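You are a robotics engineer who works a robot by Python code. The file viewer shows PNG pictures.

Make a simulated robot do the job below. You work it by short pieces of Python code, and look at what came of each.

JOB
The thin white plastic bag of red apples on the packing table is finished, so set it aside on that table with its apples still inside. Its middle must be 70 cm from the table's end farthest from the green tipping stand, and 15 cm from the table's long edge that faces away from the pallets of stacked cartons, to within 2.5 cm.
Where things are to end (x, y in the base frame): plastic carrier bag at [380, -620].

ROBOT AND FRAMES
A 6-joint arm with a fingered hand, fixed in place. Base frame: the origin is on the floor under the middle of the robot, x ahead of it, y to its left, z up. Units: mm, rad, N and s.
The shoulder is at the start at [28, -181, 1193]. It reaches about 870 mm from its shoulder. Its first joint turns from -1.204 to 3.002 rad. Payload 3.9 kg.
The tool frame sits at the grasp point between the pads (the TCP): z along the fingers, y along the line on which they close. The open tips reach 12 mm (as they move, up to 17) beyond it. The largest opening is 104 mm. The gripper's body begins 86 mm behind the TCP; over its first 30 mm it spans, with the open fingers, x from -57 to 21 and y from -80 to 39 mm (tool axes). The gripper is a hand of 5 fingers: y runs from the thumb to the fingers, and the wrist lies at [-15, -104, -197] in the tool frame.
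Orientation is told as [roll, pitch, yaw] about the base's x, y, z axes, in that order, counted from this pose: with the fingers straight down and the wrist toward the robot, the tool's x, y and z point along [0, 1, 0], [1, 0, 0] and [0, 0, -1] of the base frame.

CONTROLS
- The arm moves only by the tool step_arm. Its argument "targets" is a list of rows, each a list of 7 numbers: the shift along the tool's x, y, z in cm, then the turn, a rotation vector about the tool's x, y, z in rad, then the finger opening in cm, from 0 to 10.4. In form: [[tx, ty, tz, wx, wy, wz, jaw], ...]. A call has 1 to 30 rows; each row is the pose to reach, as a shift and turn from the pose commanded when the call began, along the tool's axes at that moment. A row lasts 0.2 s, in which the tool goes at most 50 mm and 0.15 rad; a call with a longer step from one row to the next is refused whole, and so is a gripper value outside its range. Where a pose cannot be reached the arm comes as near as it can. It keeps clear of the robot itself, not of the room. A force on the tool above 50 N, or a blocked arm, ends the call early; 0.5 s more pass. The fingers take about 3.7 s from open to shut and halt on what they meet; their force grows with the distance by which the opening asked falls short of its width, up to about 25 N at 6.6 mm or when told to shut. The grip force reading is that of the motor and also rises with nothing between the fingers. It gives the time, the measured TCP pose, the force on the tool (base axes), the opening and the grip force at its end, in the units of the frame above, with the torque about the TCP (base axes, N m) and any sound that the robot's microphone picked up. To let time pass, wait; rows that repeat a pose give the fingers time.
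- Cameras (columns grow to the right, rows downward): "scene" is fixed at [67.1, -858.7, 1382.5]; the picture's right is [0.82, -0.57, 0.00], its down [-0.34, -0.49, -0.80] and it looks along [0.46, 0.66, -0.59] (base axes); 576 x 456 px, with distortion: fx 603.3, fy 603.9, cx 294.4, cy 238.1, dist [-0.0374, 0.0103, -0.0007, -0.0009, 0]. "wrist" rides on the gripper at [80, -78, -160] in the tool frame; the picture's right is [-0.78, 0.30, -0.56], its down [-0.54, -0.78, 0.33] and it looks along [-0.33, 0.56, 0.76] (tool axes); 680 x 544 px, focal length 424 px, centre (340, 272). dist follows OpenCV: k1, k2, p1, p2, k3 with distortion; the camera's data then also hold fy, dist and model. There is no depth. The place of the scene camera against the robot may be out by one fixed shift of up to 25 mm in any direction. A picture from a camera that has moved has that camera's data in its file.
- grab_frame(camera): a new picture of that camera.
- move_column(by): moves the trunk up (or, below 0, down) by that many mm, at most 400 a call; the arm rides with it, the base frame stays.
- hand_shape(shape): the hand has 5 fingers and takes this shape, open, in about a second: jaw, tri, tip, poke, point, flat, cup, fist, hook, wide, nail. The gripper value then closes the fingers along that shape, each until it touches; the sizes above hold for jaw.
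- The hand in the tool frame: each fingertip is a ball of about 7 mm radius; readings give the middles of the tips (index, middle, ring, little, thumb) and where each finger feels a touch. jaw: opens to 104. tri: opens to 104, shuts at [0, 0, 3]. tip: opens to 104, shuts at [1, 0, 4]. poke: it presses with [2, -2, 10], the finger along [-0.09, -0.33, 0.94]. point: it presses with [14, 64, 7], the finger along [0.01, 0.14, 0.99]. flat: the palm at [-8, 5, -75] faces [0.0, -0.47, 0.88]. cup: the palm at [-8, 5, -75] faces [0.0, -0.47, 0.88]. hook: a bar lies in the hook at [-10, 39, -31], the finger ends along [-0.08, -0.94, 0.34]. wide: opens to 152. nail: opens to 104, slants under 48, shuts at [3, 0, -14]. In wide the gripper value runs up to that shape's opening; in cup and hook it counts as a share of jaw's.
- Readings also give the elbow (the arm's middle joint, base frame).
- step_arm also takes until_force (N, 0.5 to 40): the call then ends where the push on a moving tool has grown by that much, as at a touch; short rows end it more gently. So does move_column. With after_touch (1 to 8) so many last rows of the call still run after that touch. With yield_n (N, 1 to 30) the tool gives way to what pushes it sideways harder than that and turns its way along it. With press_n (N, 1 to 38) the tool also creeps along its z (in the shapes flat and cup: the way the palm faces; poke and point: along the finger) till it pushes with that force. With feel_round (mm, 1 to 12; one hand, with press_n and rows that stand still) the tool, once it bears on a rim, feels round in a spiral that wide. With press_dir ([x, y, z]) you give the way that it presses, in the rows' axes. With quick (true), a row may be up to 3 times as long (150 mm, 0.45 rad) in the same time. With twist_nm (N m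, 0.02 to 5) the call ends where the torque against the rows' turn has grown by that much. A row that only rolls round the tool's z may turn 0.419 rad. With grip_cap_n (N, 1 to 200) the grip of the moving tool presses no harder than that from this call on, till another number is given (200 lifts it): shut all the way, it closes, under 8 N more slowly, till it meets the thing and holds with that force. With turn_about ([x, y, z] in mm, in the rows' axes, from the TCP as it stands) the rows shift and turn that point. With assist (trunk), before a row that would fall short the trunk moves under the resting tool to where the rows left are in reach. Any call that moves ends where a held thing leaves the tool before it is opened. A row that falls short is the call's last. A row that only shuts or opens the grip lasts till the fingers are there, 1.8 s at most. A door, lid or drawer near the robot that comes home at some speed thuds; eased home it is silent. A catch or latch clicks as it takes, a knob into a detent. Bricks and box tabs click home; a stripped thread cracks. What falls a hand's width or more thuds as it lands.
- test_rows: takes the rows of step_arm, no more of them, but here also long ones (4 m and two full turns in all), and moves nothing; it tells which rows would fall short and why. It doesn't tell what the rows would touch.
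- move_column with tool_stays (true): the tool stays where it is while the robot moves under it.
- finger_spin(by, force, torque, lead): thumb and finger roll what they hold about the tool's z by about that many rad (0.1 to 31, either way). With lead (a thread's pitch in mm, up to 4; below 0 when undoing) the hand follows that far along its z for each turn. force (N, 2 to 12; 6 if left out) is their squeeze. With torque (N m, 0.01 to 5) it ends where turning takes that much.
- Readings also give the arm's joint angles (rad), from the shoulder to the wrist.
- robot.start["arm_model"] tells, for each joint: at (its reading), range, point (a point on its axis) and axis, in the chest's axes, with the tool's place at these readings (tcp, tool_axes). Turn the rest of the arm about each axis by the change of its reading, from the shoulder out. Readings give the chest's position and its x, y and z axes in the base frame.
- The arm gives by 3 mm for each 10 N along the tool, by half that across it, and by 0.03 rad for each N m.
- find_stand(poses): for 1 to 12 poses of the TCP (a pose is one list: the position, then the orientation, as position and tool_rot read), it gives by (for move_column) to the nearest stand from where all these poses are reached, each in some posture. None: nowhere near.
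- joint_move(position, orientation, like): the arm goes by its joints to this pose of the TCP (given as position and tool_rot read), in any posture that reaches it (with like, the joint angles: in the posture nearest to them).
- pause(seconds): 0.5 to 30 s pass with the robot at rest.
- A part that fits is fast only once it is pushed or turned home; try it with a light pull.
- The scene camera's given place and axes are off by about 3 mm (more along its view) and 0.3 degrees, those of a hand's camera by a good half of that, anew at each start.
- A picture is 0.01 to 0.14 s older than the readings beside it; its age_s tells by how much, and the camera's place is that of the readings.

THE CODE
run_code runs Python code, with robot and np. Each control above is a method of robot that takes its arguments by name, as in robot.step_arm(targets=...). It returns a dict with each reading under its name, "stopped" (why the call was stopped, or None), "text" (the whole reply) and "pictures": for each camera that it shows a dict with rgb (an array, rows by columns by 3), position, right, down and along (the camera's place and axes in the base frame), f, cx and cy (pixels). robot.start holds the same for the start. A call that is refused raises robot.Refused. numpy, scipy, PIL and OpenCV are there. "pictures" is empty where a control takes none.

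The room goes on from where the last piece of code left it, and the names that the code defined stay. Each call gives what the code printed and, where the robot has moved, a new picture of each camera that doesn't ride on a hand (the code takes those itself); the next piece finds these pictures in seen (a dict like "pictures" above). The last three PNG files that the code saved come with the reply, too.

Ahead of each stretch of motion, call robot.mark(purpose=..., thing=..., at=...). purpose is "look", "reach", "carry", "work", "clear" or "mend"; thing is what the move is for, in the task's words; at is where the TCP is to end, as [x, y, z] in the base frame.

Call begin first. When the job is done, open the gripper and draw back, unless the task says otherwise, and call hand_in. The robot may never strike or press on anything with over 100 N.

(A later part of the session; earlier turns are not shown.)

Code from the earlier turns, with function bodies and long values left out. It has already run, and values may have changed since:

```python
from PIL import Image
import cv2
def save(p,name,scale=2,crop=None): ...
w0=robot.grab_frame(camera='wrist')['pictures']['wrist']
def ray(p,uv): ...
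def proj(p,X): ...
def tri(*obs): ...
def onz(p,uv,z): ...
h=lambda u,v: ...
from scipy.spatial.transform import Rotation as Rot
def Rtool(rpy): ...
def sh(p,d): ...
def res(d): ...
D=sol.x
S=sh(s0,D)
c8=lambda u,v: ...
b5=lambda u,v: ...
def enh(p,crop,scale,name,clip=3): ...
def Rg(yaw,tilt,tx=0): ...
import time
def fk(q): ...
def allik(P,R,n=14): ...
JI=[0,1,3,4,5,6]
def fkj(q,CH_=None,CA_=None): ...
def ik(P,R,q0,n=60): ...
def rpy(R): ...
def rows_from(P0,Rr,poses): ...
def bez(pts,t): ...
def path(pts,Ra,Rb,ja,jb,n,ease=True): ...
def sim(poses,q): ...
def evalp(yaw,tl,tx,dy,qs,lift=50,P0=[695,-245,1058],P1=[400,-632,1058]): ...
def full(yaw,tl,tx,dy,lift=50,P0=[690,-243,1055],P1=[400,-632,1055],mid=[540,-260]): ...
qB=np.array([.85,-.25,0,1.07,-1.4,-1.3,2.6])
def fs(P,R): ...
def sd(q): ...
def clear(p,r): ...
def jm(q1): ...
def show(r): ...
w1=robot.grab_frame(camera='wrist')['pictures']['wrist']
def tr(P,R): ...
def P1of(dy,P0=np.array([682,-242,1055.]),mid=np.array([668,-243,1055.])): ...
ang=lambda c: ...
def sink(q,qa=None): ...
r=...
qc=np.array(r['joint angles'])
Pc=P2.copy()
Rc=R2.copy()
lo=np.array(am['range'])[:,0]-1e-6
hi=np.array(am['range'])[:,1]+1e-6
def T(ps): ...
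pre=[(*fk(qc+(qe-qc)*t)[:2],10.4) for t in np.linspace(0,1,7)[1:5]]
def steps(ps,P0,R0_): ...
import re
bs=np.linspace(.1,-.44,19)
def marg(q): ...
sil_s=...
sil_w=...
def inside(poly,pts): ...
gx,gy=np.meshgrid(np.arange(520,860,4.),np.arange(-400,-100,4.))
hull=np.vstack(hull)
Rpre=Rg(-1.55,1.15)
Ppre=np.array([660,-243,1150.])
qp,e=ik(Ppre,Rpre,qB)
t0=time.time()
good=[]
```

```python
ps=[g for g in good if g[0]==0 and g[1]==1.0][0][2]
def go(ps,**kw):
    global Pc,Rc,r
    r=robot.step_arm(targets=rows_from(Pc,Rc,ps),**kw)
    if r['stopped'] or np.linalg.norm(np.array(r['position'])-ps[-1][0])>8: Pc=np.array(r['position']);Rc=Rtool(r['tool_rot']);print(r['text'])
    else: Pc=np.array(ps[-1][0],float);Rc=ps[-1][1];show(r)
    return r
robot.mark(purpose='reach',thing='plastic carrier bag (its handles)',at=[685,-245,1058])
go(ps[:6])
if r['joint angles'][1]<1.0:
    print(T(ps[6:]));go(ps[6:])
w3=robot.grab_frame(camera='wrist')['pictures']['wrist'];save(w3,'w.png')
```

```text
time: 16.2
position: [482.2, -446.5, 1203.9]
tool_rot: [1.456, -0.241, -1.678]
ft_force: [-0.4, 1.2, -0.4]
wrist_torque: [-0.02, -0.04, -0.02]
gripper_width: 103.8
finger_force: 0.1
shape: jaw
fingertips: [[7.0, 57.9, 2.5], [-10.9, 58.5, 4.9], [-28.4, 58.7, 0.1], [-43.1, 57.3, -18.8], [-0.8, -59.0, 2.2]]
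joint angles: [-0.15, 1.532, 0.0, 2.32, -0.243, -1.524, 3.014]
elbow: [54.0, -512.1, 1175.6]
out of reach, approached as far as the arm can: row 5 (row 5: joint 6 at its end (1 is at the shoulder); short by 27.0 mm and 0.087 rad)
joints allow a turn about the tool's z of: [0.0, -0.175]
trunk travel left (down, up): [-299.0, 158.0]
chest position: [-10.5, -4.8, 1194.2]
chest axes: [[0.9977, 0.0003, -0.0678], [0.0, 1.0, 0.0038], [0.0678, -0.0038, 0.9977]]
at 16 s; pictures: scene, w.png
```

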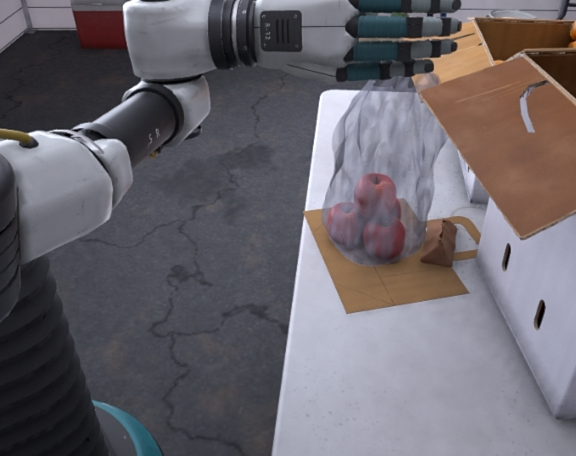

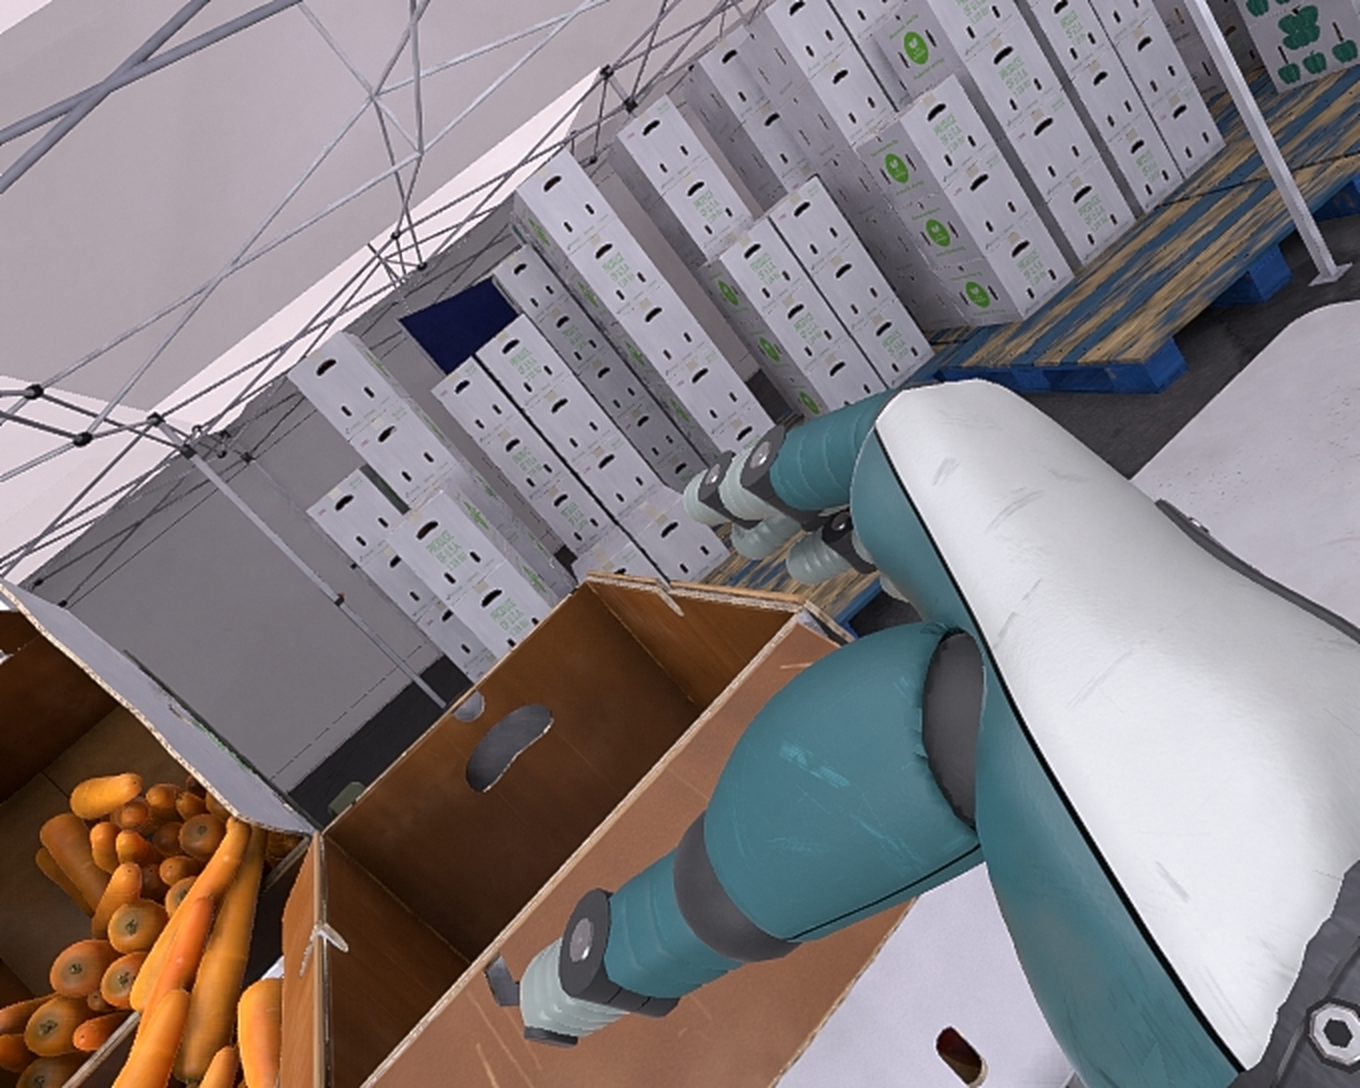

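```python
qc=np.array(r['joint angles']);q0=qc.copy();print(sd(qc))
lo_,hi_=lo.copy(),hi.copy();lo[JI]-=.06;hi[JI]+=.06
t0=time.time();c2=[]
for P in ([660,-243,1160],[650,-260,1170],[630,-290,1170],[600,-320,1170]):
    for yaw,tl in [(-1.55,1.15),(-1.55,.9),(-1.35,1.1),(-1.35,.85),(-1.15,1.0)]:
        R=Rg(yaw,tl);q,e=ik(P,R,qB);n=len(allik(P,R,70));d=jm(q)
        print(P,yaw,tl,q,round(marg(q),2),n,np.round(d),sink(q),fs(P,R));c2.append((P,R,q,n,d))
lo,hi=lo_,hi_;print(time.time()-t0)
```

```text
24.27026851755444
[660, -243, 1160] -1.55 1.15 [ 0.87 -0.26  0.    1.62 -0.91 -1.32  1.73] 0.06 2 [115. 481.  18.] 51 by: 0.0
[660, -243, 1160] -1.55 0.9 [ 1.02 -0.24  0.    1.5  -0.87 -1.56  1.58] 0.12 2 [131. 542.  21.] 58 by: 0.0
[660, -243, 1160] -1.35 1.1 [ 0.88 -0.18  0.    1.73 -0.63 -1.38  1.52] 0.14 2 [112. 462.  20.] 50 by: 0.0
[660, -243, 1160] -1.35 0.85 [ 1.02 -0.17  0.    1.59 -0.65 -1.6   1.39] 0.19 2 [127. 523.  20.] 56 by: 0.0
[660, -243, 1160] -1.15 1.0 [ 0.92 -0.07  0.    1.77 -0.35 -1.51  1.34] 0.26 1 [114. 466.  20.] 52 by: 0.0
[650, -260, 1170] -1.55 1.15 [ 0.88 -0.22  0.    1.67 -0.86 -1.36  1.69] 0.1 2 [106. 451.  32.] 49 by: 0.0
[650, -260, 1170] -1.55 0.9 [ 1.03 -0.2   0.    1.55 -0.83 -1.6   1.54] 0.16 2 [121. 513.  34.] 56 by: 0.0
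[650, -260, 1170] -1.35 1.1 [ 0.89 -0.13  0.    1.77 -0.58 -1.43  1.5 ] 0.19 2 [103. 434.  33.] 48 by: 0.0
[650, -260, 1170] -1.35 0.85 [ 1.03 -0.13  0.    1.63 -0.6  -1.65  1.36] 0.23 2 [118. 496.  34.] 55 by: 0.0
[650, -260, 1170] -1.15 1.0 [ 0.93 -0.02  0.    1.81 -0.3  -1.56  1.34] 0.32 1 [106. 440.  32.] 51 by: 0.0
[630, -290, 1170] -1.55 1.15 [ 0.85 -0.14  0.    1.77 -0.77 -1.41  1.64] 0.17 2 [ 93. 395.  47.] 39 by: 0.0
[630, -290, 1170] -1.55 0.9 [ 1.   -0.13  0.    1.65 -0.76 -1.65  1.49] 0.23 2 [111. 457.  50.] 46 by: 0.0
[630, -290, 1170] -1.35 1.1 [ 0.85 -0.03  0.    1.86 -0.48 -1.5   1.49] 0.28 1 [ 91. 381.  46.] 39 by: 0.0
[630, -290, 1170] -1.35 0.85 [ 1.   -0.04  0.    1.73 -0.52 -1.7   1.33] 0.31 1 [107. 443.  49.] 45 by: 0.0
[630, -290, 1170] -1.15 1.0 [ 0.89  0.09  0.    1.89 -0.19 -1.61  1.36] 0.42 3 [ 94. 388.  44.] 41 by: 0.0
[600, -320, 1170] -1.55 1.15 [ 0.8  -0.05  0.    1.9  -0.67 -1.49  1.6 ] 0.25 2 [ 77. 329.  64.] 28 by: 0.0
[600, -320, 1170] -1.55 0.9 [ 0.95 -0.04  0.    1.78 -0.68 -1.72  1.43] 0.3 2 [ 98. 391.  70.] 34 by: 0.0
[600, -320, 1170] -1.35 1.1 [ 0.8   0.09  0.    1.99 -0.37 -1.58  1.5 ] 0.39 2 [ 75. 318.  61.] 28 by: 0.0
[600, -320, 1170] -1.35 0.85 [ 0.96  0.06  0.    1.85 -0.42 -1.79  1.31] 0.4 1 [ 95. 380.  67.] 34 by: 0.0
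[600, -320, 1170] -1.15 1.0 [ 0.83  0.24  0.    2.01 -0.05 -1.68  1.41] 0.55 3 [ 80. 323.  59.] 31 by: 0.0
20.120319843292236
at 16 s; pictures: scene
```

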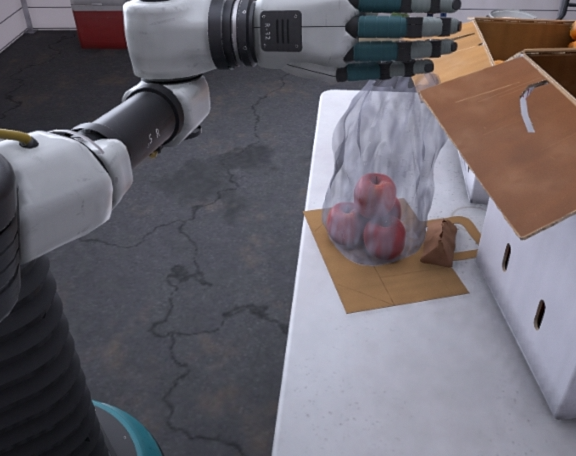

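```python
P3=np.array([630,-290,1175.]);R3=Rg(-1.33,1.05);q3,e=ik(P3,R3,qB);q3[2]=0
lo[JI]-=.06;hi[JI]+=.06;n=len(allik(P3,R3,200));lo[JI]+=.06;hi[JI]-=.06
print(q3,n,jm(q3),sink(q3))
if n==1:
    robot.mark(purpose='reach',thing='plastic carrier bag (its handles)',at=[685,-245,1058])
    r=robot.joint_move(position=P3.tolist(),orientation=rpy(R3).tolist(),like=q3.tolist());show(r);Pc=P3.copy();Rc=R3.copy()
    w4=robot.grab_frame(camera='wrist')['pictures']['wrist'];save(w4,'w.png')
```

```text
[ 0.89 -0.02  0.    1.85 -0.46 -1.56  1.44] 1 (np.float64(92.03630027564662), np.float64(391.6513691340024), np.float64(48.915685671173335)) 42
Traceback (most recent call last):
  File "code37", line 6, in <module>
    r=robot.joint_move(position=P3.tolist(),orientation=rpy(R3).tolist(),like=q3.tolist());show(r);Pc=P3.copy();Rc=R3.copy()
Refused: it found no way there; nothing moved
at 16 s; pictures: scene
```

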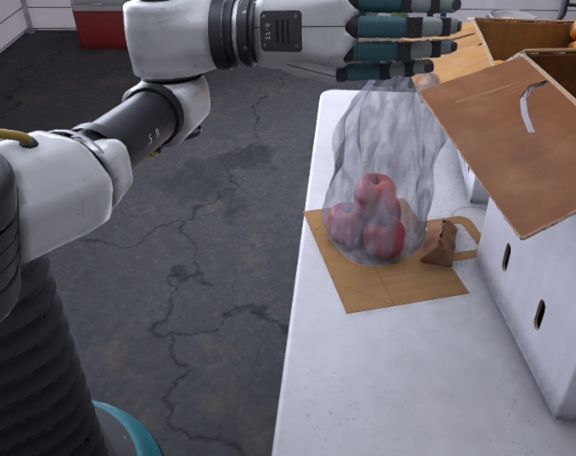

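```python
def sdg(q):
    g=np.zeros(7)
    for i in JI:
        d=np.zeros(7);d[i]=.02;g[i]=(sd(q+d)-sd(q-d))/.04
    return g
def nullv(q):
    U,s,Vt=np.linalg.svd(fkj(q)[2]);n=np.zeros(7);n[JI]=Vt[-1];k=-np.sign(n[1]);return n*k,U[:,-1]*k
q=qc.copy()
for k in range(8):
    n,u=nullv(q);p,R,_=fk(q);print(q,round(sd(q),1),'n',n,'u',u,'g',sdg(q).round(),p.round(),rpy(R));q=q+.15*n
```

```text
[-0.15  1.53  0.    2.32 -0.24 -1.52  3.01] 24.3 n [ 0.33 -0.61  0.   -0.01 -0.2   0.25 -0.65] u [-0.5  -0.43  0.07 -0.06  0.16  0.73] g [ 0. 59.  0.  8.  8.  5. -0.] [ 481. -443. 1209.] [ 1.46 -0.25 -1.68]
[-0.1   1.44  0.    2.32 -0.27 -1.49  2.92] 18.7 n [ 0.34 -0.61  0.   -0.01 -0.16  0.22 -0.66] u [-0.5  -0.43  0.06 -0.05  0.14  0.73] g [ 0. 62.  0. 16.  7.  3. -0.] [ 480. -444. 1209.] [ 1.46 -0.25 -1.66]
[-0.05  1.35  0.    2.32 -0.3  -1.45  2.82] 12.7 n [ 0.35 -0.62  0.   -0.02 -0.14  0.18 -0.67] u [-0.51 -0.44  0.04 -0.05  0.11  0.73] g [ 0. 65.  0. 25.  6.  2. -0.] [ 479. -444. 1209.] [ 1.46 -0.25 -1.65]
[ 0.    1.26  0.    2.31 -0.32 -1.43  2.72] 6.4 n [ 0.35 -0.62  0.   -0.02 -0.13  0.15 -0.67] u [-0.51 -0.45  0.02 -0.05  0.08  0.73] g [ 0. 68.  0. 34.  5.  2. -0.] [ 478. -444. 1210.] [ 1.46 -0.25 -1.64]
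[ 0.06  1.16  0.    2.31 -0.34 -1.4   2.62] -0.1 n [ 0.36 -0.62 -0.   -0.03 -0.13  0.11 -0.67] u [ 0.5   0.46  0.    0.05 -0.04 -0.73] g [-0. 70.  0. 44.  3.  2.  0.] [ 478. -444. 1210.] [ 1.46 -0.25 -1.64]
[ 0.11  1.07  0.    2.31 -0.36 -1.39  2.52] -6.9 n [ 0.36 -0.62 -0.   -0.03 -0.13  0.07 -0.67] u [ 0.49  0.48  0.03  0.05  0.01 -0.73] g [-0. 71.  0. 53.  2.  2. -0.] [ 479. -443. 1210.] [ 1.46 -0.25 -1.64]
[ 0.16  0.98  0.    2.3  -0.38 -1.38  2.41] -14.0 n [ 0.36 -0.63 -0.   -0.04 -0.15  0.04 -0.67] u [ 0.47  0.49  0.05  0.06  0.06 -0.73] g [-0. 72.  0. 63.  1.  2. -0.] [ 480. -441. 1210.] [ 1.46 -0.25 -1.64]
[ 0.22  0.88  0.    2.3  -0.4  -1.37  2.31] -21.2 n [ 0.37 -0.63 -0.   -0.05 -0.18  0.01 -0.66] u [ 0.44  0.51  0.08  0.06  0.1  -0.73] g [ 0. 73.  0. 72.  1.  2. -0.] [ 481. -439. 1210.] [ 1.46 -0.25 -1.65]
at 16 s; pictures: none, as the robot has not moved
```

```python
def foldq(q):
    q=q.copy()
    for k in range(20):
        n,u=nullv(q);q=q+n*np.clip(sd(q)/45,-.15,.15)
    return q
qf=foldq(np.array([.1,1.2,0,2.26,-.25,-1.36,2.55]));p,R,_=fk(qf);n,u=nullv(qf);u=u*np.sign(u[5])
off=Pc-fk(qc)[0]
print(qf,p,rpy(R),u,off)
Pt=p+5*u[:3];Rt=Rot.from_rotvec(5*u[3:]/200).as_matrix()@R
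ps=path([Pc,Pt],Rc,Rt,10.4,10.4,2,False);print(steps(ps,Pc,Rc),T(ps))
robot.mark(purpose='reach',thing='plastic carrier bag (its handles)',at=[685,-245,1058])
go(ps);qc=np.array(r['joint angles']);print(sd(qc),fk(qc)[0],rpy(fk(qc)[1]),Pt,rpy(Rt))
```

```text
[ 0.11  1.19  0.    2.26 -0.25 -1.36  2.54] [ 493.63 -455.7  1214.01] [ 1.39 -0.29 -1.61] [-0.54 -0.43 -0.02 -0.04  0.    0.72] [ 1.13 -3.33 -4.74]
(np.float64(8.737232340244265), 0.05298586426398314) would fall short: row 2 (row 2: the arm can't take that pose from this posture; short by 7.0 mm and 0.035 rad; the last pose is in reach with the trunk moved by 50.0 mm
{'stopped': None, 'time': 17.5, 'position': [487.9, -454.1, 1211.0], 'tool_rot': [1.415, -0.271, -1.621], 'ft_force': [0.6, -0.2, -0.4], 'wrist_torque': [0.02, 0.01, -0.01], 'gripper_width': 103.8, 'finger_force': 0.2, 'shape': 'jaw', 'fingertips': [[7.0, 57.9, 2.5], [-10.9, 58.5, 4.9], [-28.4, 58.7, 0.1], [-43.1, 57.3, -18.8], [-0.8, -59.0, 2.2]], 'joint angles': [0.126, 1.127, 0.0, 2.285, -0.288, -1.384, 2.503], 'elbow': [63.6, -480.5, 1054.5], 'out of reach, approached as far as the arm can': "row 2 (row 2: the arm can't take that pose from this posture; short by 7.0 mm and 0.035 rad)", "joints allow a turn about the tool's z of": [1.047, 0.0], 'trunk travel left (down, up)': [-299.0, 158.0], 'chest position': [-10.5, -4.8, 1194.1]}
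-3.754960319457149 [ 486.35 -450.12 1214.78] [ 1.42 -0.27 -1.62] [ 490.93 -457.86 1213.9 ] [ 1.39 -0.29 -1.59]
at 17 s; pictures: scene
```

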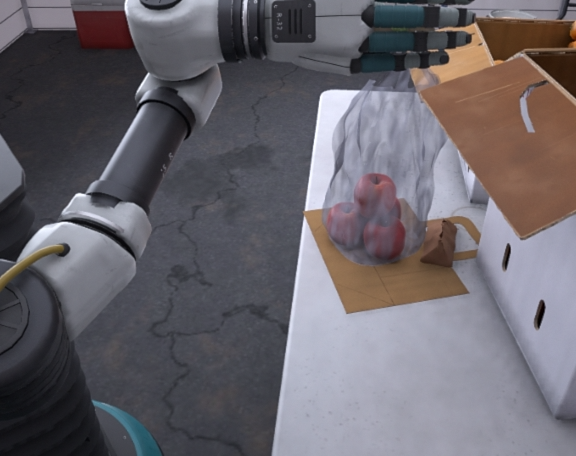

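```python
def cmdtips():
    t=robot.test_rows(targets=[[0,0,0,0,0,0,10.4]])['text'];return t
print(cmdtips())
ft=np.array(r['fingertips'])
print((Pt+ft@Rt.T).round(),(np.array(r['position'])+ft@Rtool(r['tool_rot']).T).round())
Pm=np.array(r['position']);Rm=Rtool(r['tool_rot'])
def mk(n,Pm,Rm):
    out=[];rv0=np.zeros(3);rv2=Rot.from_matrix(Rm.T@Rpre).as_rotvec();rv1=rv2*.3+[0,0,.12]
    for t in np.linspace(0,1,n+1)[1:]:
        t=.6*t+.4*(3*t*t-2*t**3)
        out.append((bez([Pm,[585,-400,1195],Ppre],t),Rm@Rot.from_rotvec(bez([rv0,rv1,rv2],t)).as_matrix(),10.4))
    return out
Ppre=np.array([660,-246,1150.])
for (Pc,Rc) in ((Pt,Rt),(Pm,Rm)):
    for n in (8,9,16,27): print(n,T(mk(n,Pm,Rm)))
ps=mk(9,Pm,Rm);sim(ps,qc);print(steps(ps,Pc,Rc),[round(clear(p[0],p[1])) for p in ps])
```

```text
every row is in reach
fingertips at the last pose, as now bent (base frame): [[489.0, -508.0, 1231.0], [487.0, -513.0, 1215.0], [480.0, -517.0, 1199.0], [459.0, -517.0, 1187.0], [493.0, -397.0, 1194.0]]
[[ 494. -512. 1236.]
 [ 493. -517. 1219.]
 [ 485. -522. 1204.]
 [ 464. -523. 1193.]
 [ 494. -402. 1196.]] [[ 489. -508. 1233.]
 [ 488. -514. 1216.]
 [ 480. -518. 1200.]
 [ 459. -519. 1188.]
 [ 493. -398. 1194.]]
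8 every row is in reach
9 every row is in reach
16 every row is in reach
27 every row is in reach
8 every row is in reach
9 every row is in reach
16 every row is in reach
27 every row is in reach
[ 503. -445. 1208.] [ 0.34  0.77  0.    2.23 -0.35 -1.35  2.14] 0.0 [ 121. -412.  973.]
[ 523. -431. 1204.] [ 0.48  0.55  0.    2.17 -0.41 -1.35  1.95] 0.0 [ 167. -354.  946.]
[ 545. -412. 1199.] [ 0.58  0.37  0.    2.11 -0.48 -1.36  1.82] 0.0 [ 204. -302.  939.]
[ 568. -388. 1192.] [ 0.65  0.22  0.    2.03 -0.56 -1.35  1.75] 0.1 [ 232. -253.  941.]
[ 591. -361. 1184.] [ 0.71  0.09  0.    1.95 -0.64 -1.34  1.71] 0.1 [ 250. -210.  948.]
[ 612. -330. 1175.] [ 0.76 -0.03  0.    1.86 -0.72 -1.33  1.69] 0.0 [ 262. -172.  958.]
[ 632. -299. 1166.] [ 0.8  -0.12  0.    1.78 -0.79 -1.32  1.7 ] 0.0 [ 269. -141.  969.]
[ 648. -270. 1157.] [ 0.83 -0.2   0.    1.7  -0.85 -1.31  1.72] 0.0 [ 273. -117.  979.]
[ 660. -246. 1150.] [ 0.85 -0.25  0.    1.63 -0.9  -1.3   1.74] 0.0 [ 275. -100.  987.]
(np.float64(38.33828945403248), 0.050333058013716916) [139, 129, 117, 105, 93, 78, 65, 54, 41]
at 17 s; pictures: scene
```

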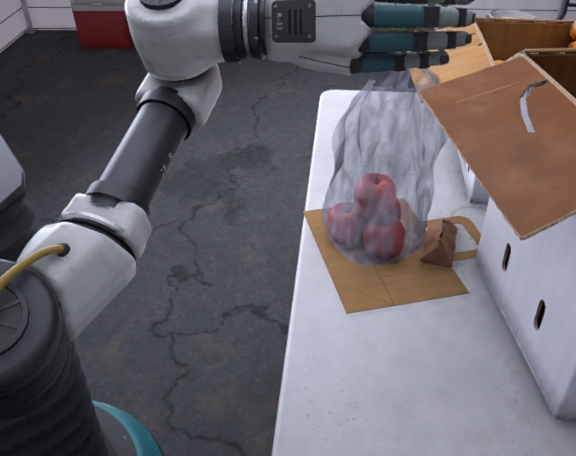

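```python
Pc,Rc=Pm,Rm
robot.mark(purpose='reach',thing='plastic carrier bag (its handles)',at=[685,-245,1058])
go(ps)
w4=robot.grab_frame(camera='wrist')['pictures']['wrist'];save(w4,'w.png')
def rect(p,P0,nx,nz,sc=5):
    xs=np.arange(610,770,1/sc);zs=np.arange(1110,970,-1/sc);X,Z=np.meshgrid(xs,zs)
    Y=P0[1]-nx*(X-P0[0])-nz*(Z-P0[2]);uv=proj(p,np.c_[X.ravel(),Y.ravel(),Z.ravel()]).reshape(*X.shape,2).astype(np.float32)
    im=cv2.remap(p['rgb'],uv[...,0],uv[...,1],cv2.INTER_CUBIC)
    lab=cv2.cvtColor(im,cv2.COLOR_RGB2LAB);lab[...,0]=cv2.createCLAHE(3,(3,3)).apply(lab[...,0]);im=cv2.cvtColor(lab,cv2.COLOR_LAB2RGB)
    for x in range(620,770,20):
        cv2.putText(im,str(x),((x-610)*sc-15,14),0,.45,(255,255,0),1)
        for z in range(980,1110,20): cv2.circle(im,((x-610)*sc,(1110-z)*sc),2,(0,255,0),-1)
    for z in range(980,1110,20): cv2.putText(im,str(z),(0,(1110-z)*sc+4),0,.45,(255,255,0),1)
    return im
Image.fromarray(np.hstack([rect(S,[689,-262,1086],.17,-.25),rect(S,[699,-229,1084],.14,.25)])).save('a.png')
```

```text
{'stopped': None, 'time': 20.5, 'position': [659.5, -246.1, 1149.1], 'tool_rot': [1.147, 0.004, -1.55], 'ft_force': [-0.3, -1.1, 0.2], 'wrist_torque': [-0.02, 0.0, 0.01], 'gripper_width': 103.8, 'finger_force': 0.1, 'shape': 'jaw', 'fingertips': [[7.0, 57.9, 2.5], [-10.9, 58.5, 4.9], [-28.4, 58.7, 0.1], [-43.1, 57.3, -18.8], [-0.8, -59.0, 2.2]], 'joint angles': [0.853, -0.255, 0.0, 1.632, -0.901, -1.312, 1.735], 'elbow': [276.1, -97.9, 987.9], "joints allow a turn about the tool's z of": [1.222, -4.014], 'trunk travel left (down, up)': [-299.0, 158.0], 'chest position': [-9.0, -1.9, 1194.1]}
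at 21 s; pictures: scene, w.png, a.png
```

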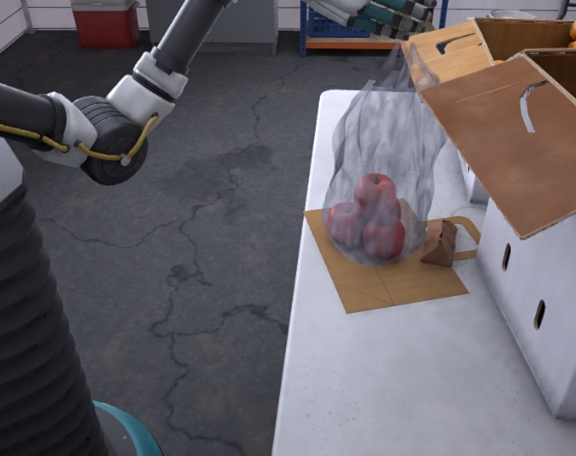

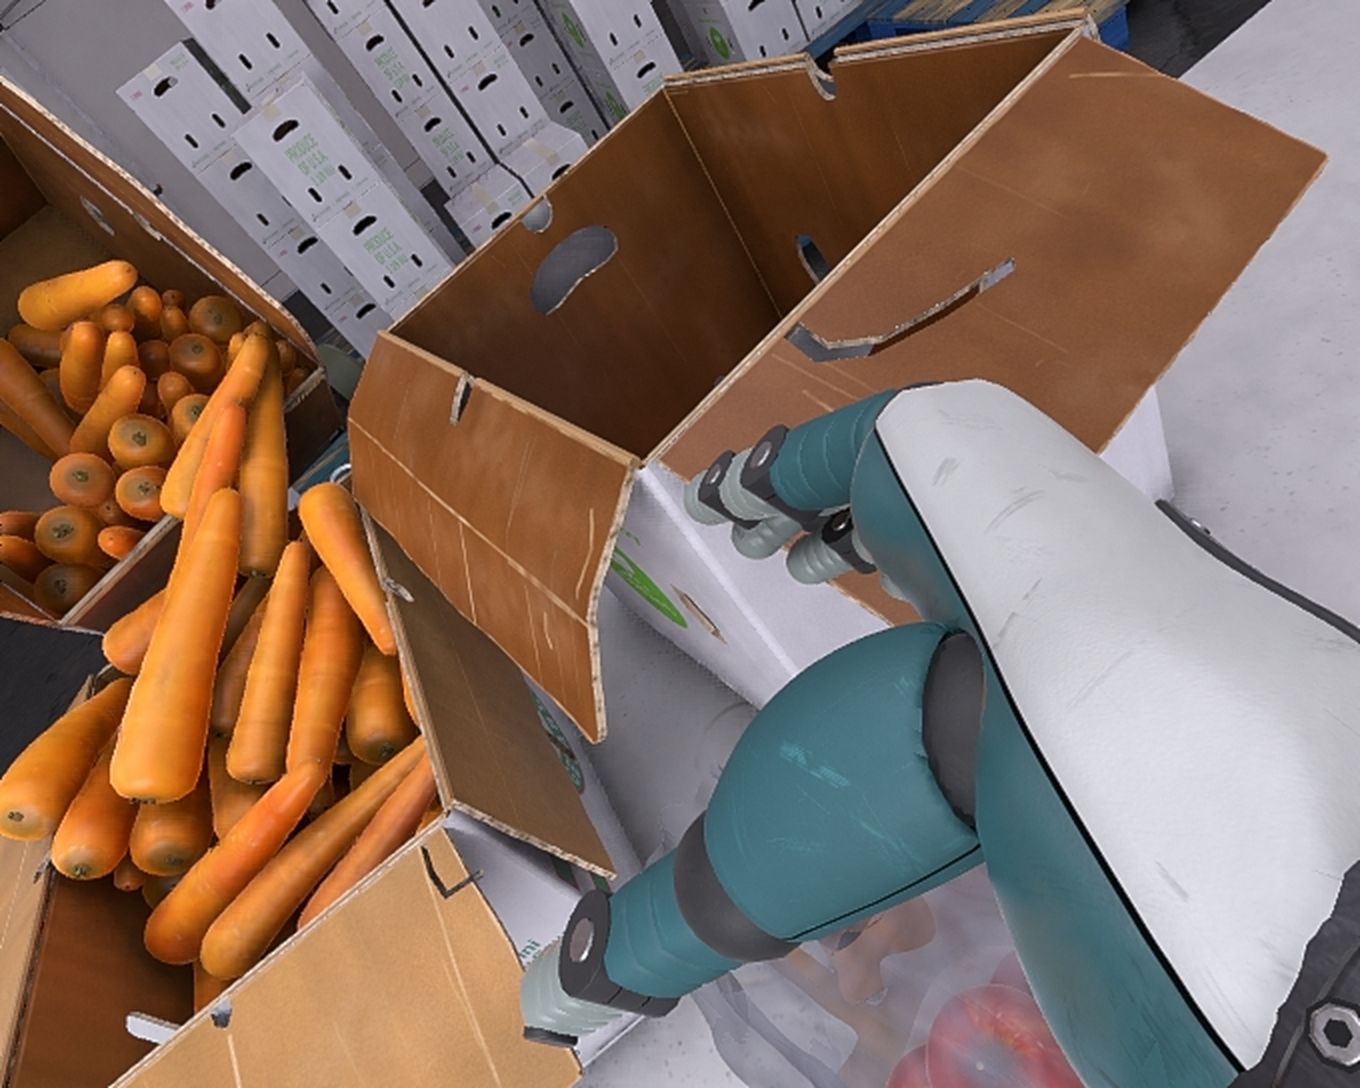

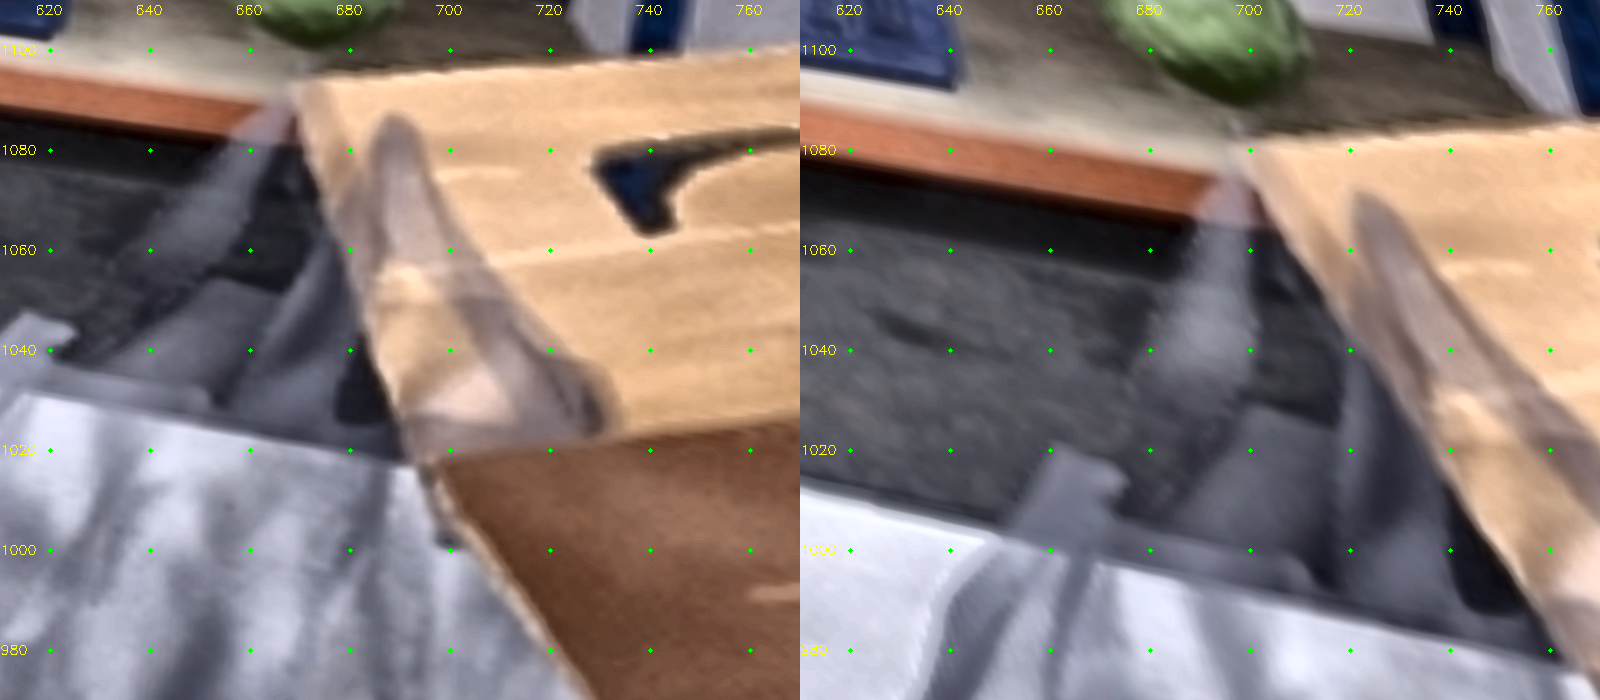

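```python
print('flap',tri((S,h(1045,478)),(w1,h(1232,234)),(w4,h(1327,156))), 'sideflap',tri((w1,h(527,737)),(w4,h(600,742))))
RG=Rg(-1.65,1.2);PG=np.array([687,-244,1056.])
ps=path([Pc,[682,-244,1110],PG],Rc,RG,10.4,10.4,5);print(T(ps))
robot.mark(purpose='reach',thing='plastic carrier bag (its handles)',at=PG.tolist())
r=robot.hand_shape(shape='tri');show(r)
go(ps)
w5=robot.grab_frame(camera='wrist')['pictures']['wrist'];save(w5,'w.png');enh(w5,(220,200,480,440),5,'a.png')
s5=sh(robot.grab_frame(camera='scene')['pictures']['scene'],D);enh(s5,(330,10,470,140),8,'b.png',2)
```

```text
flap (array([ 514.6, -605.5, 1020.7]), [array([-1.3,  1. , -1. ]), array([-0.8, -0.4,  0.2]), array([ 2.1, -0.6,  0.8])]) sideflap (array([ 813.6, -306.5,  996.6]), [array([-0.1,  0.1, -0.1]), array([ 0.1, -0.1,  0.1])])
every row is in reach
{'stopped': None, 'time': 21.4, 'position': [659.4, -246.2, 1149.1], 'tool_rot': [1.146, 0.004, -1.55], 'ft_force': [0.0, -0.5, -1.3], 'wrist_torque': [0.02, -0.04, 0.0], 'gripper_width': 102.3, 'finger_force': 0.0, 'shape': 'tri', 'fingertips': [[7.8, 58.0, 3.6], [-9.3, 59.2, 4.3], [-24.9, -8.6, -50.3], [-37.7, -9.3, -56.1], [-0.5, -60.6, 2.3]], 'joint angles': [0.853, -0.255, 0.0, 1.632, -0.902, -1.312, 1.735], 'elbow': [276.1, -97.9, 987.9], 'trunk travel left (down, up)': [-299.0, 158.0], 'chest position': [-9.0, -1.9, 1194.1]}
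{'stopped': None, 'time': 22.9, 'position': [686.9, -245.4, 1052.1], 'tool_rot': [1.201, 0.005, -1.65], 'ft_force': [-0.3, -0.3, -0.3], 'wrist_torque': [-0.03, -0.01, -0.01], 'gripper_width': 101.9, 'finger_force': 0.1, 'shape': 'tri', 'fingertips': [[7.8, 58.0, 3.6], [-9.3, 59.2, 4.3], [-25.3, -7.1, -54.3], [-36.1, -8.5, -61.9], [-0.5, -60.6, 2.3]], 'joint angles': [0.714, -0.243, 0.0, 1.41, -1.1, -1.105, 2.136], 'elbow': [245.9, -102.1, 954.9], "joints allow a turn about the tool's z of": [1.222, -1.396], 'trunk travel left (down, up)': [-299.0, 158.0], 'chest position': [-9.0, -1.9, 1194.1]}
at 23 s; pictures: scene, w.png, a.png, b.png
```

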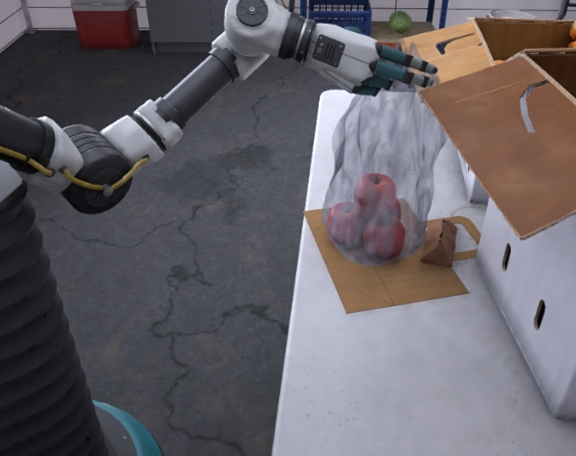

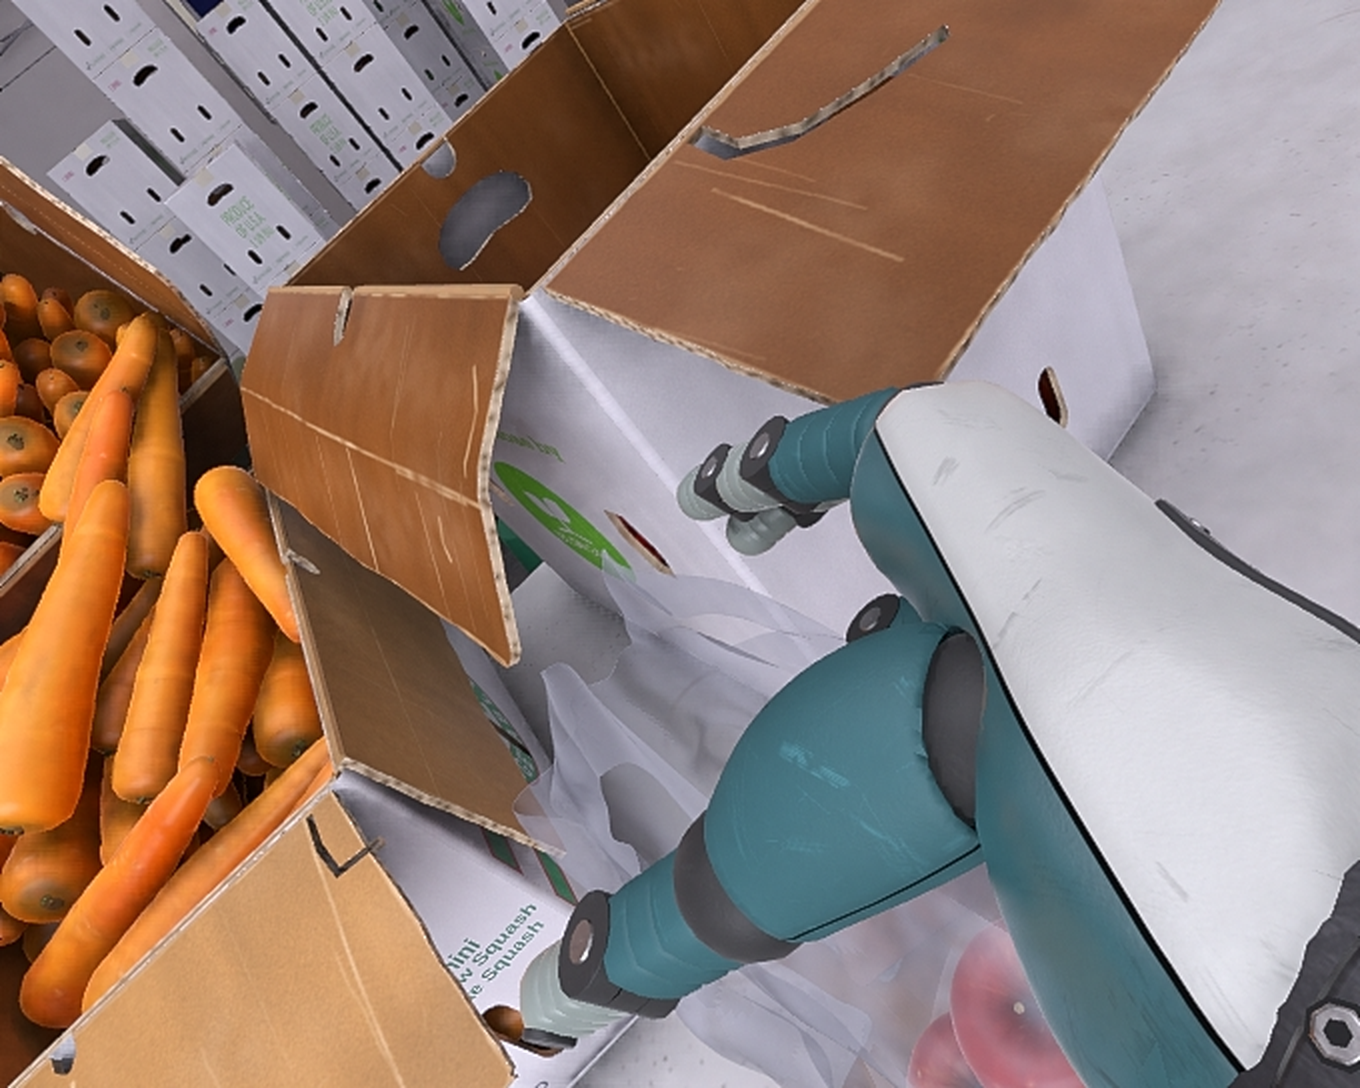

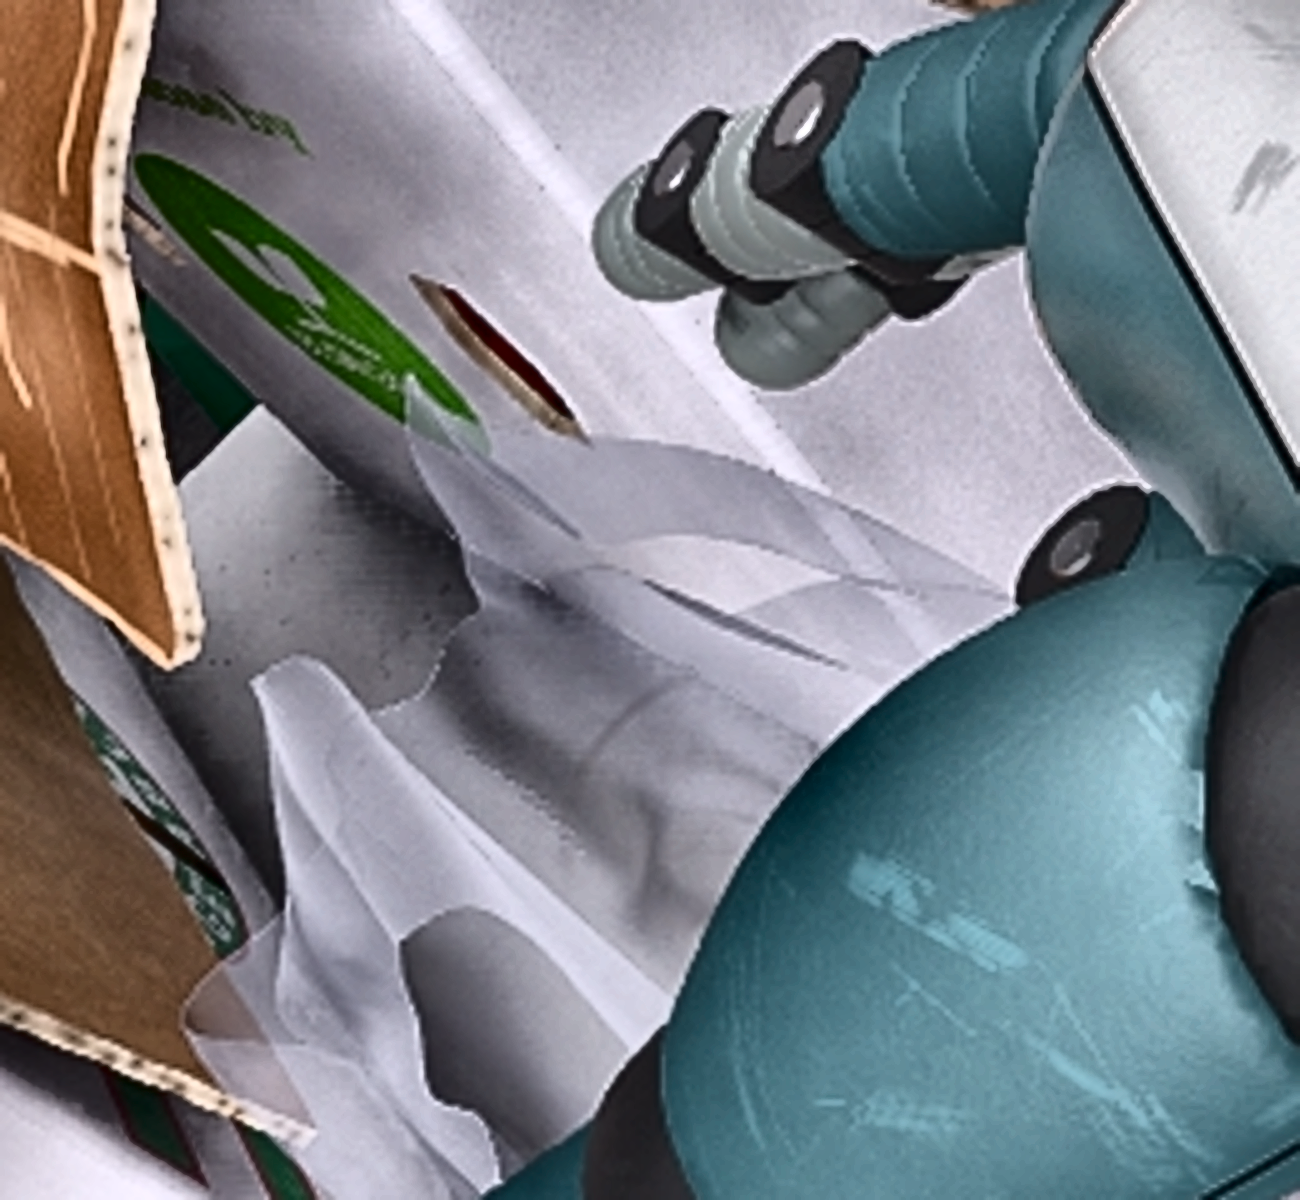

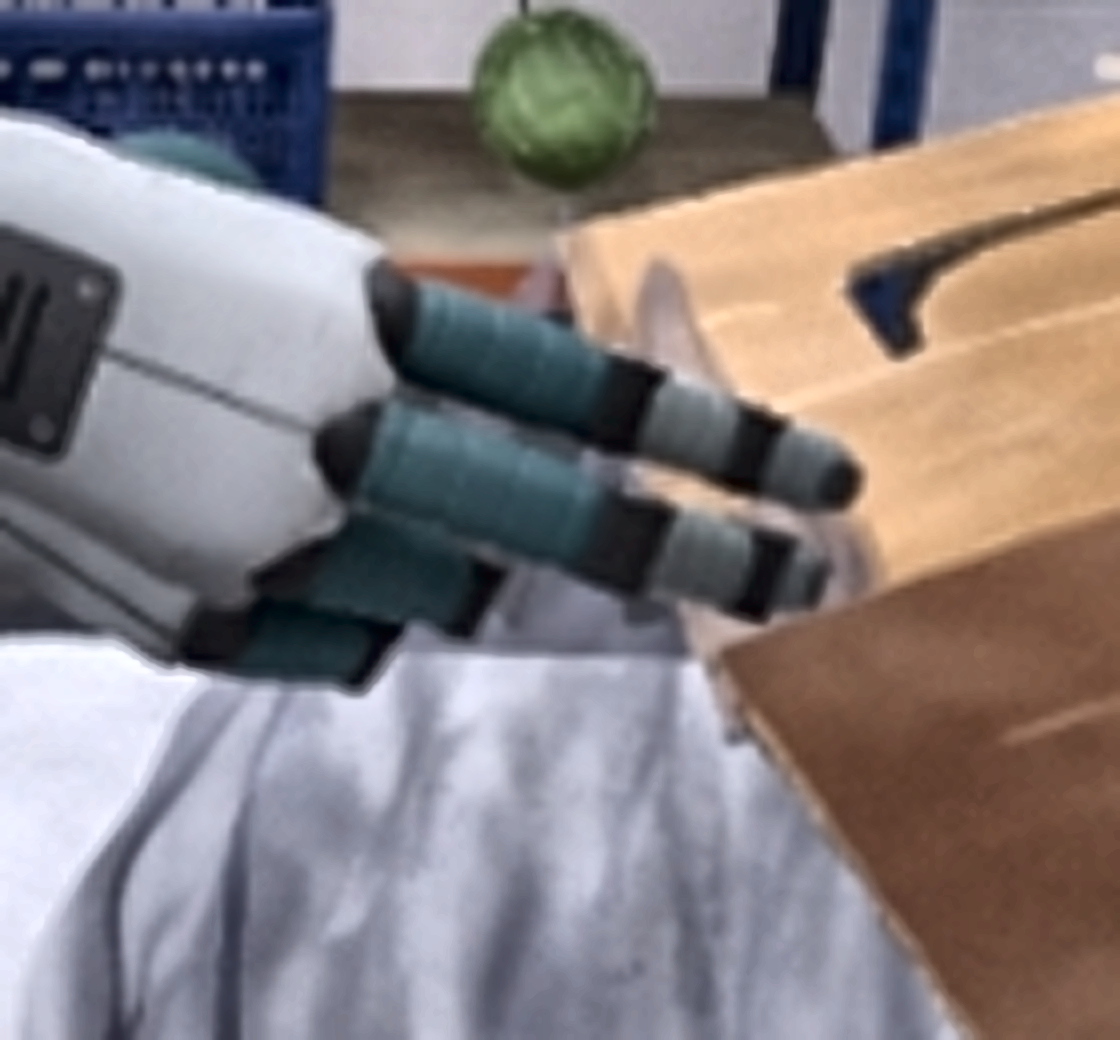

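```python
a5=lambda u,v:(220+u/5-.4,200+v/5-.4)
H1=tri((S,c8(580,178)),(w0,b5(888,308)),(w1,h(497,795)),(w5,a5(410,375)));print(H1)
H2=tri((S,c8(487,130)),(w0,b5(712,120)),(w1,(190+195/6,370+365/6)),(w5,a5(255,682)));print(H2)
print(tri((S,c8(505,152)),(w0,b5(757,155)),(w5,a5(305,657))))
Pm=np.array(r['position']);Rm=Rtool(r['tool_rot'])
land=Pm+np.array([[7,33,7],[-10,35,7],[0,-31,6]])@Rm.T;print(land)
ims=[rect(w5,[689,-262,1086],.17,-.25),rect(w5,[699,-229,1084],.14,.25)]
for i,l in zip((0,0,1),land): cv2.circle(ims[i],(int((l[0]-610)*5),int((1110-l[2])*5)),35,(255,0,0),2)
Image.fromarray(np.hstack(ims)).save('a.png')
```

```text
(array([ 687.6, -261.8, 1086.3]), [array([-1.1,  0.7, -0.9]), array([-0.4, -0.4, -0.8]), array([ 1.1, -0.7,  1.7]), array([ 0.4,  0.4, -0. ])])
(array([ 694.5, -230.3, 1085. ]), [array([-1.3,  0.8, -1. ]), array([-0.7, -5.3,  0.3]), array([0.7, 2.1, 1. ]), array([ 1.3,  2.4, -0.3])])
(array([ 694.3, -235.6, 1083.8]), [array([-1. ,  1.1,  0.2]), array([-1.2, -2.4, -1.8]), array([2.2, 1.2, 1.6])])
[[ 693.32 -279.03 1055.93]
 [ 687.04 -280.46 1040.07]
 [ 694.93 -214.93 1050.09]]
at 23 s; pictures: a.png
```

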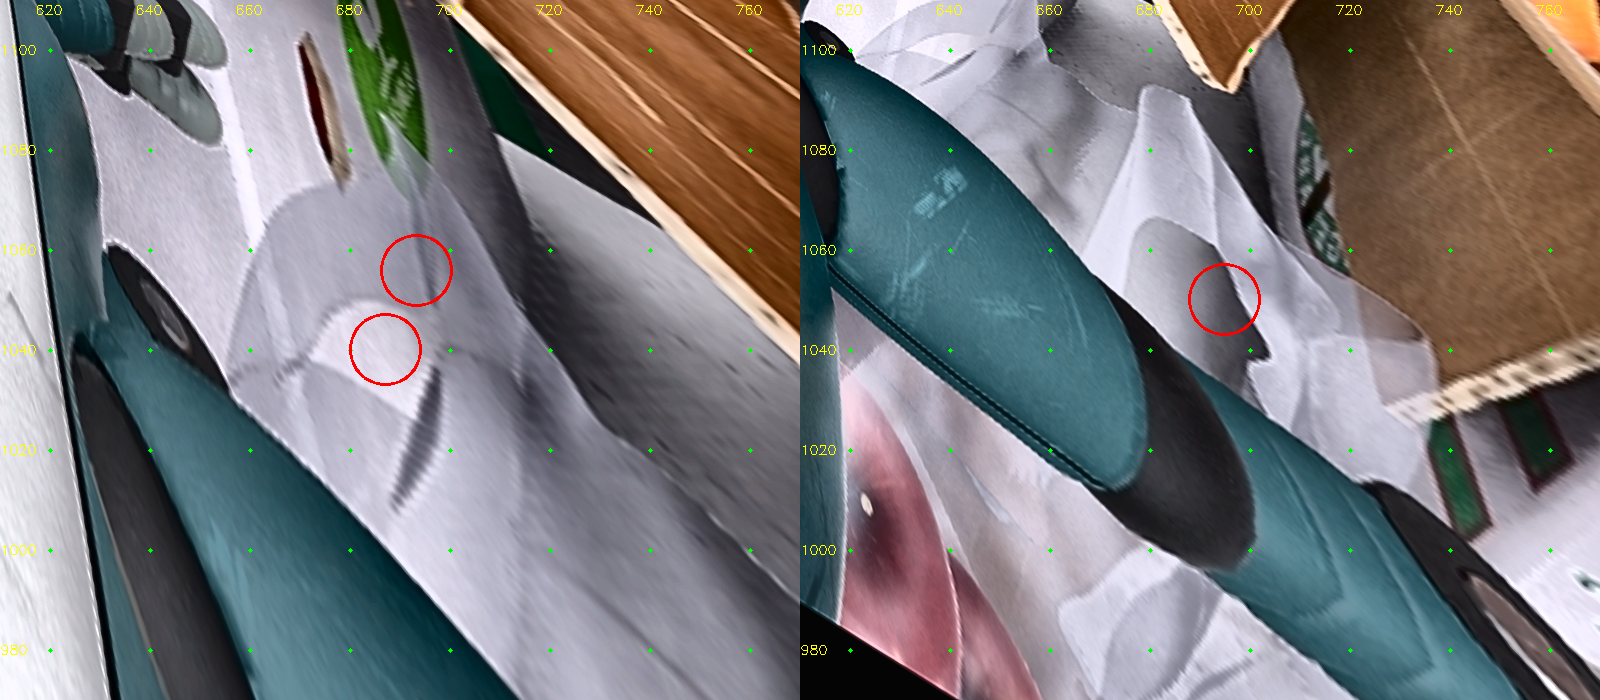

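```python
robot.mark(purpose='reach',thing='plastic carrier bag (its handles)',at=PG.tolist())
go([(Pc,Rc,0),(Pc,Rc,0)])
def look():
    w=robot.grab_frame(camera='wrist')['pictures']['wrist'];s=sh(robot.grab_frame(camera='scene')['pictures']['scene'],D)
    save(w,'w.png');save(s,'s.png');return w,s
w6,s6=look();enh(w6,(220,200,480,440),5,'a.png')
```

```text
{'stopped': None, 'time': 27.5, 'position': [687.1, -245.2, 1052.1], 'tool_rot': [1.2, 0.005, -1.648], 'ft_force': [-0.8, -0.3, -0.5], 'mean force': [0.0, 0.05, 0.1], 'wrist_torque': [0.02, -0.02, -0.01], 'gripper_width': 0.0, 'finger_force': 25.0, 'shape': 'tri', 'fingertips': [[11.2, 2.1, 4.4], [-7.9, -1.8, 2.0], [-25.4, -7.5, -62.0], [-36.1, -6.3, -67.6], [-2.0, -7.9, 3.4]], 'joint angles': [0.714, -0.244, 0.0, 1.412, -1.098, -1.105, 2.133], 'elbow': [247.1, -101.3, 955.5], "joints allow a turn about the tool's z of": [1.222, -1.396], 'trunk travel left (down, up)': [-299.0, 158.0], 'chest position': [-8.9, -2.0, 1194.1]}
at 28 s; pictures: scene, w.png, s.png, a.png
```

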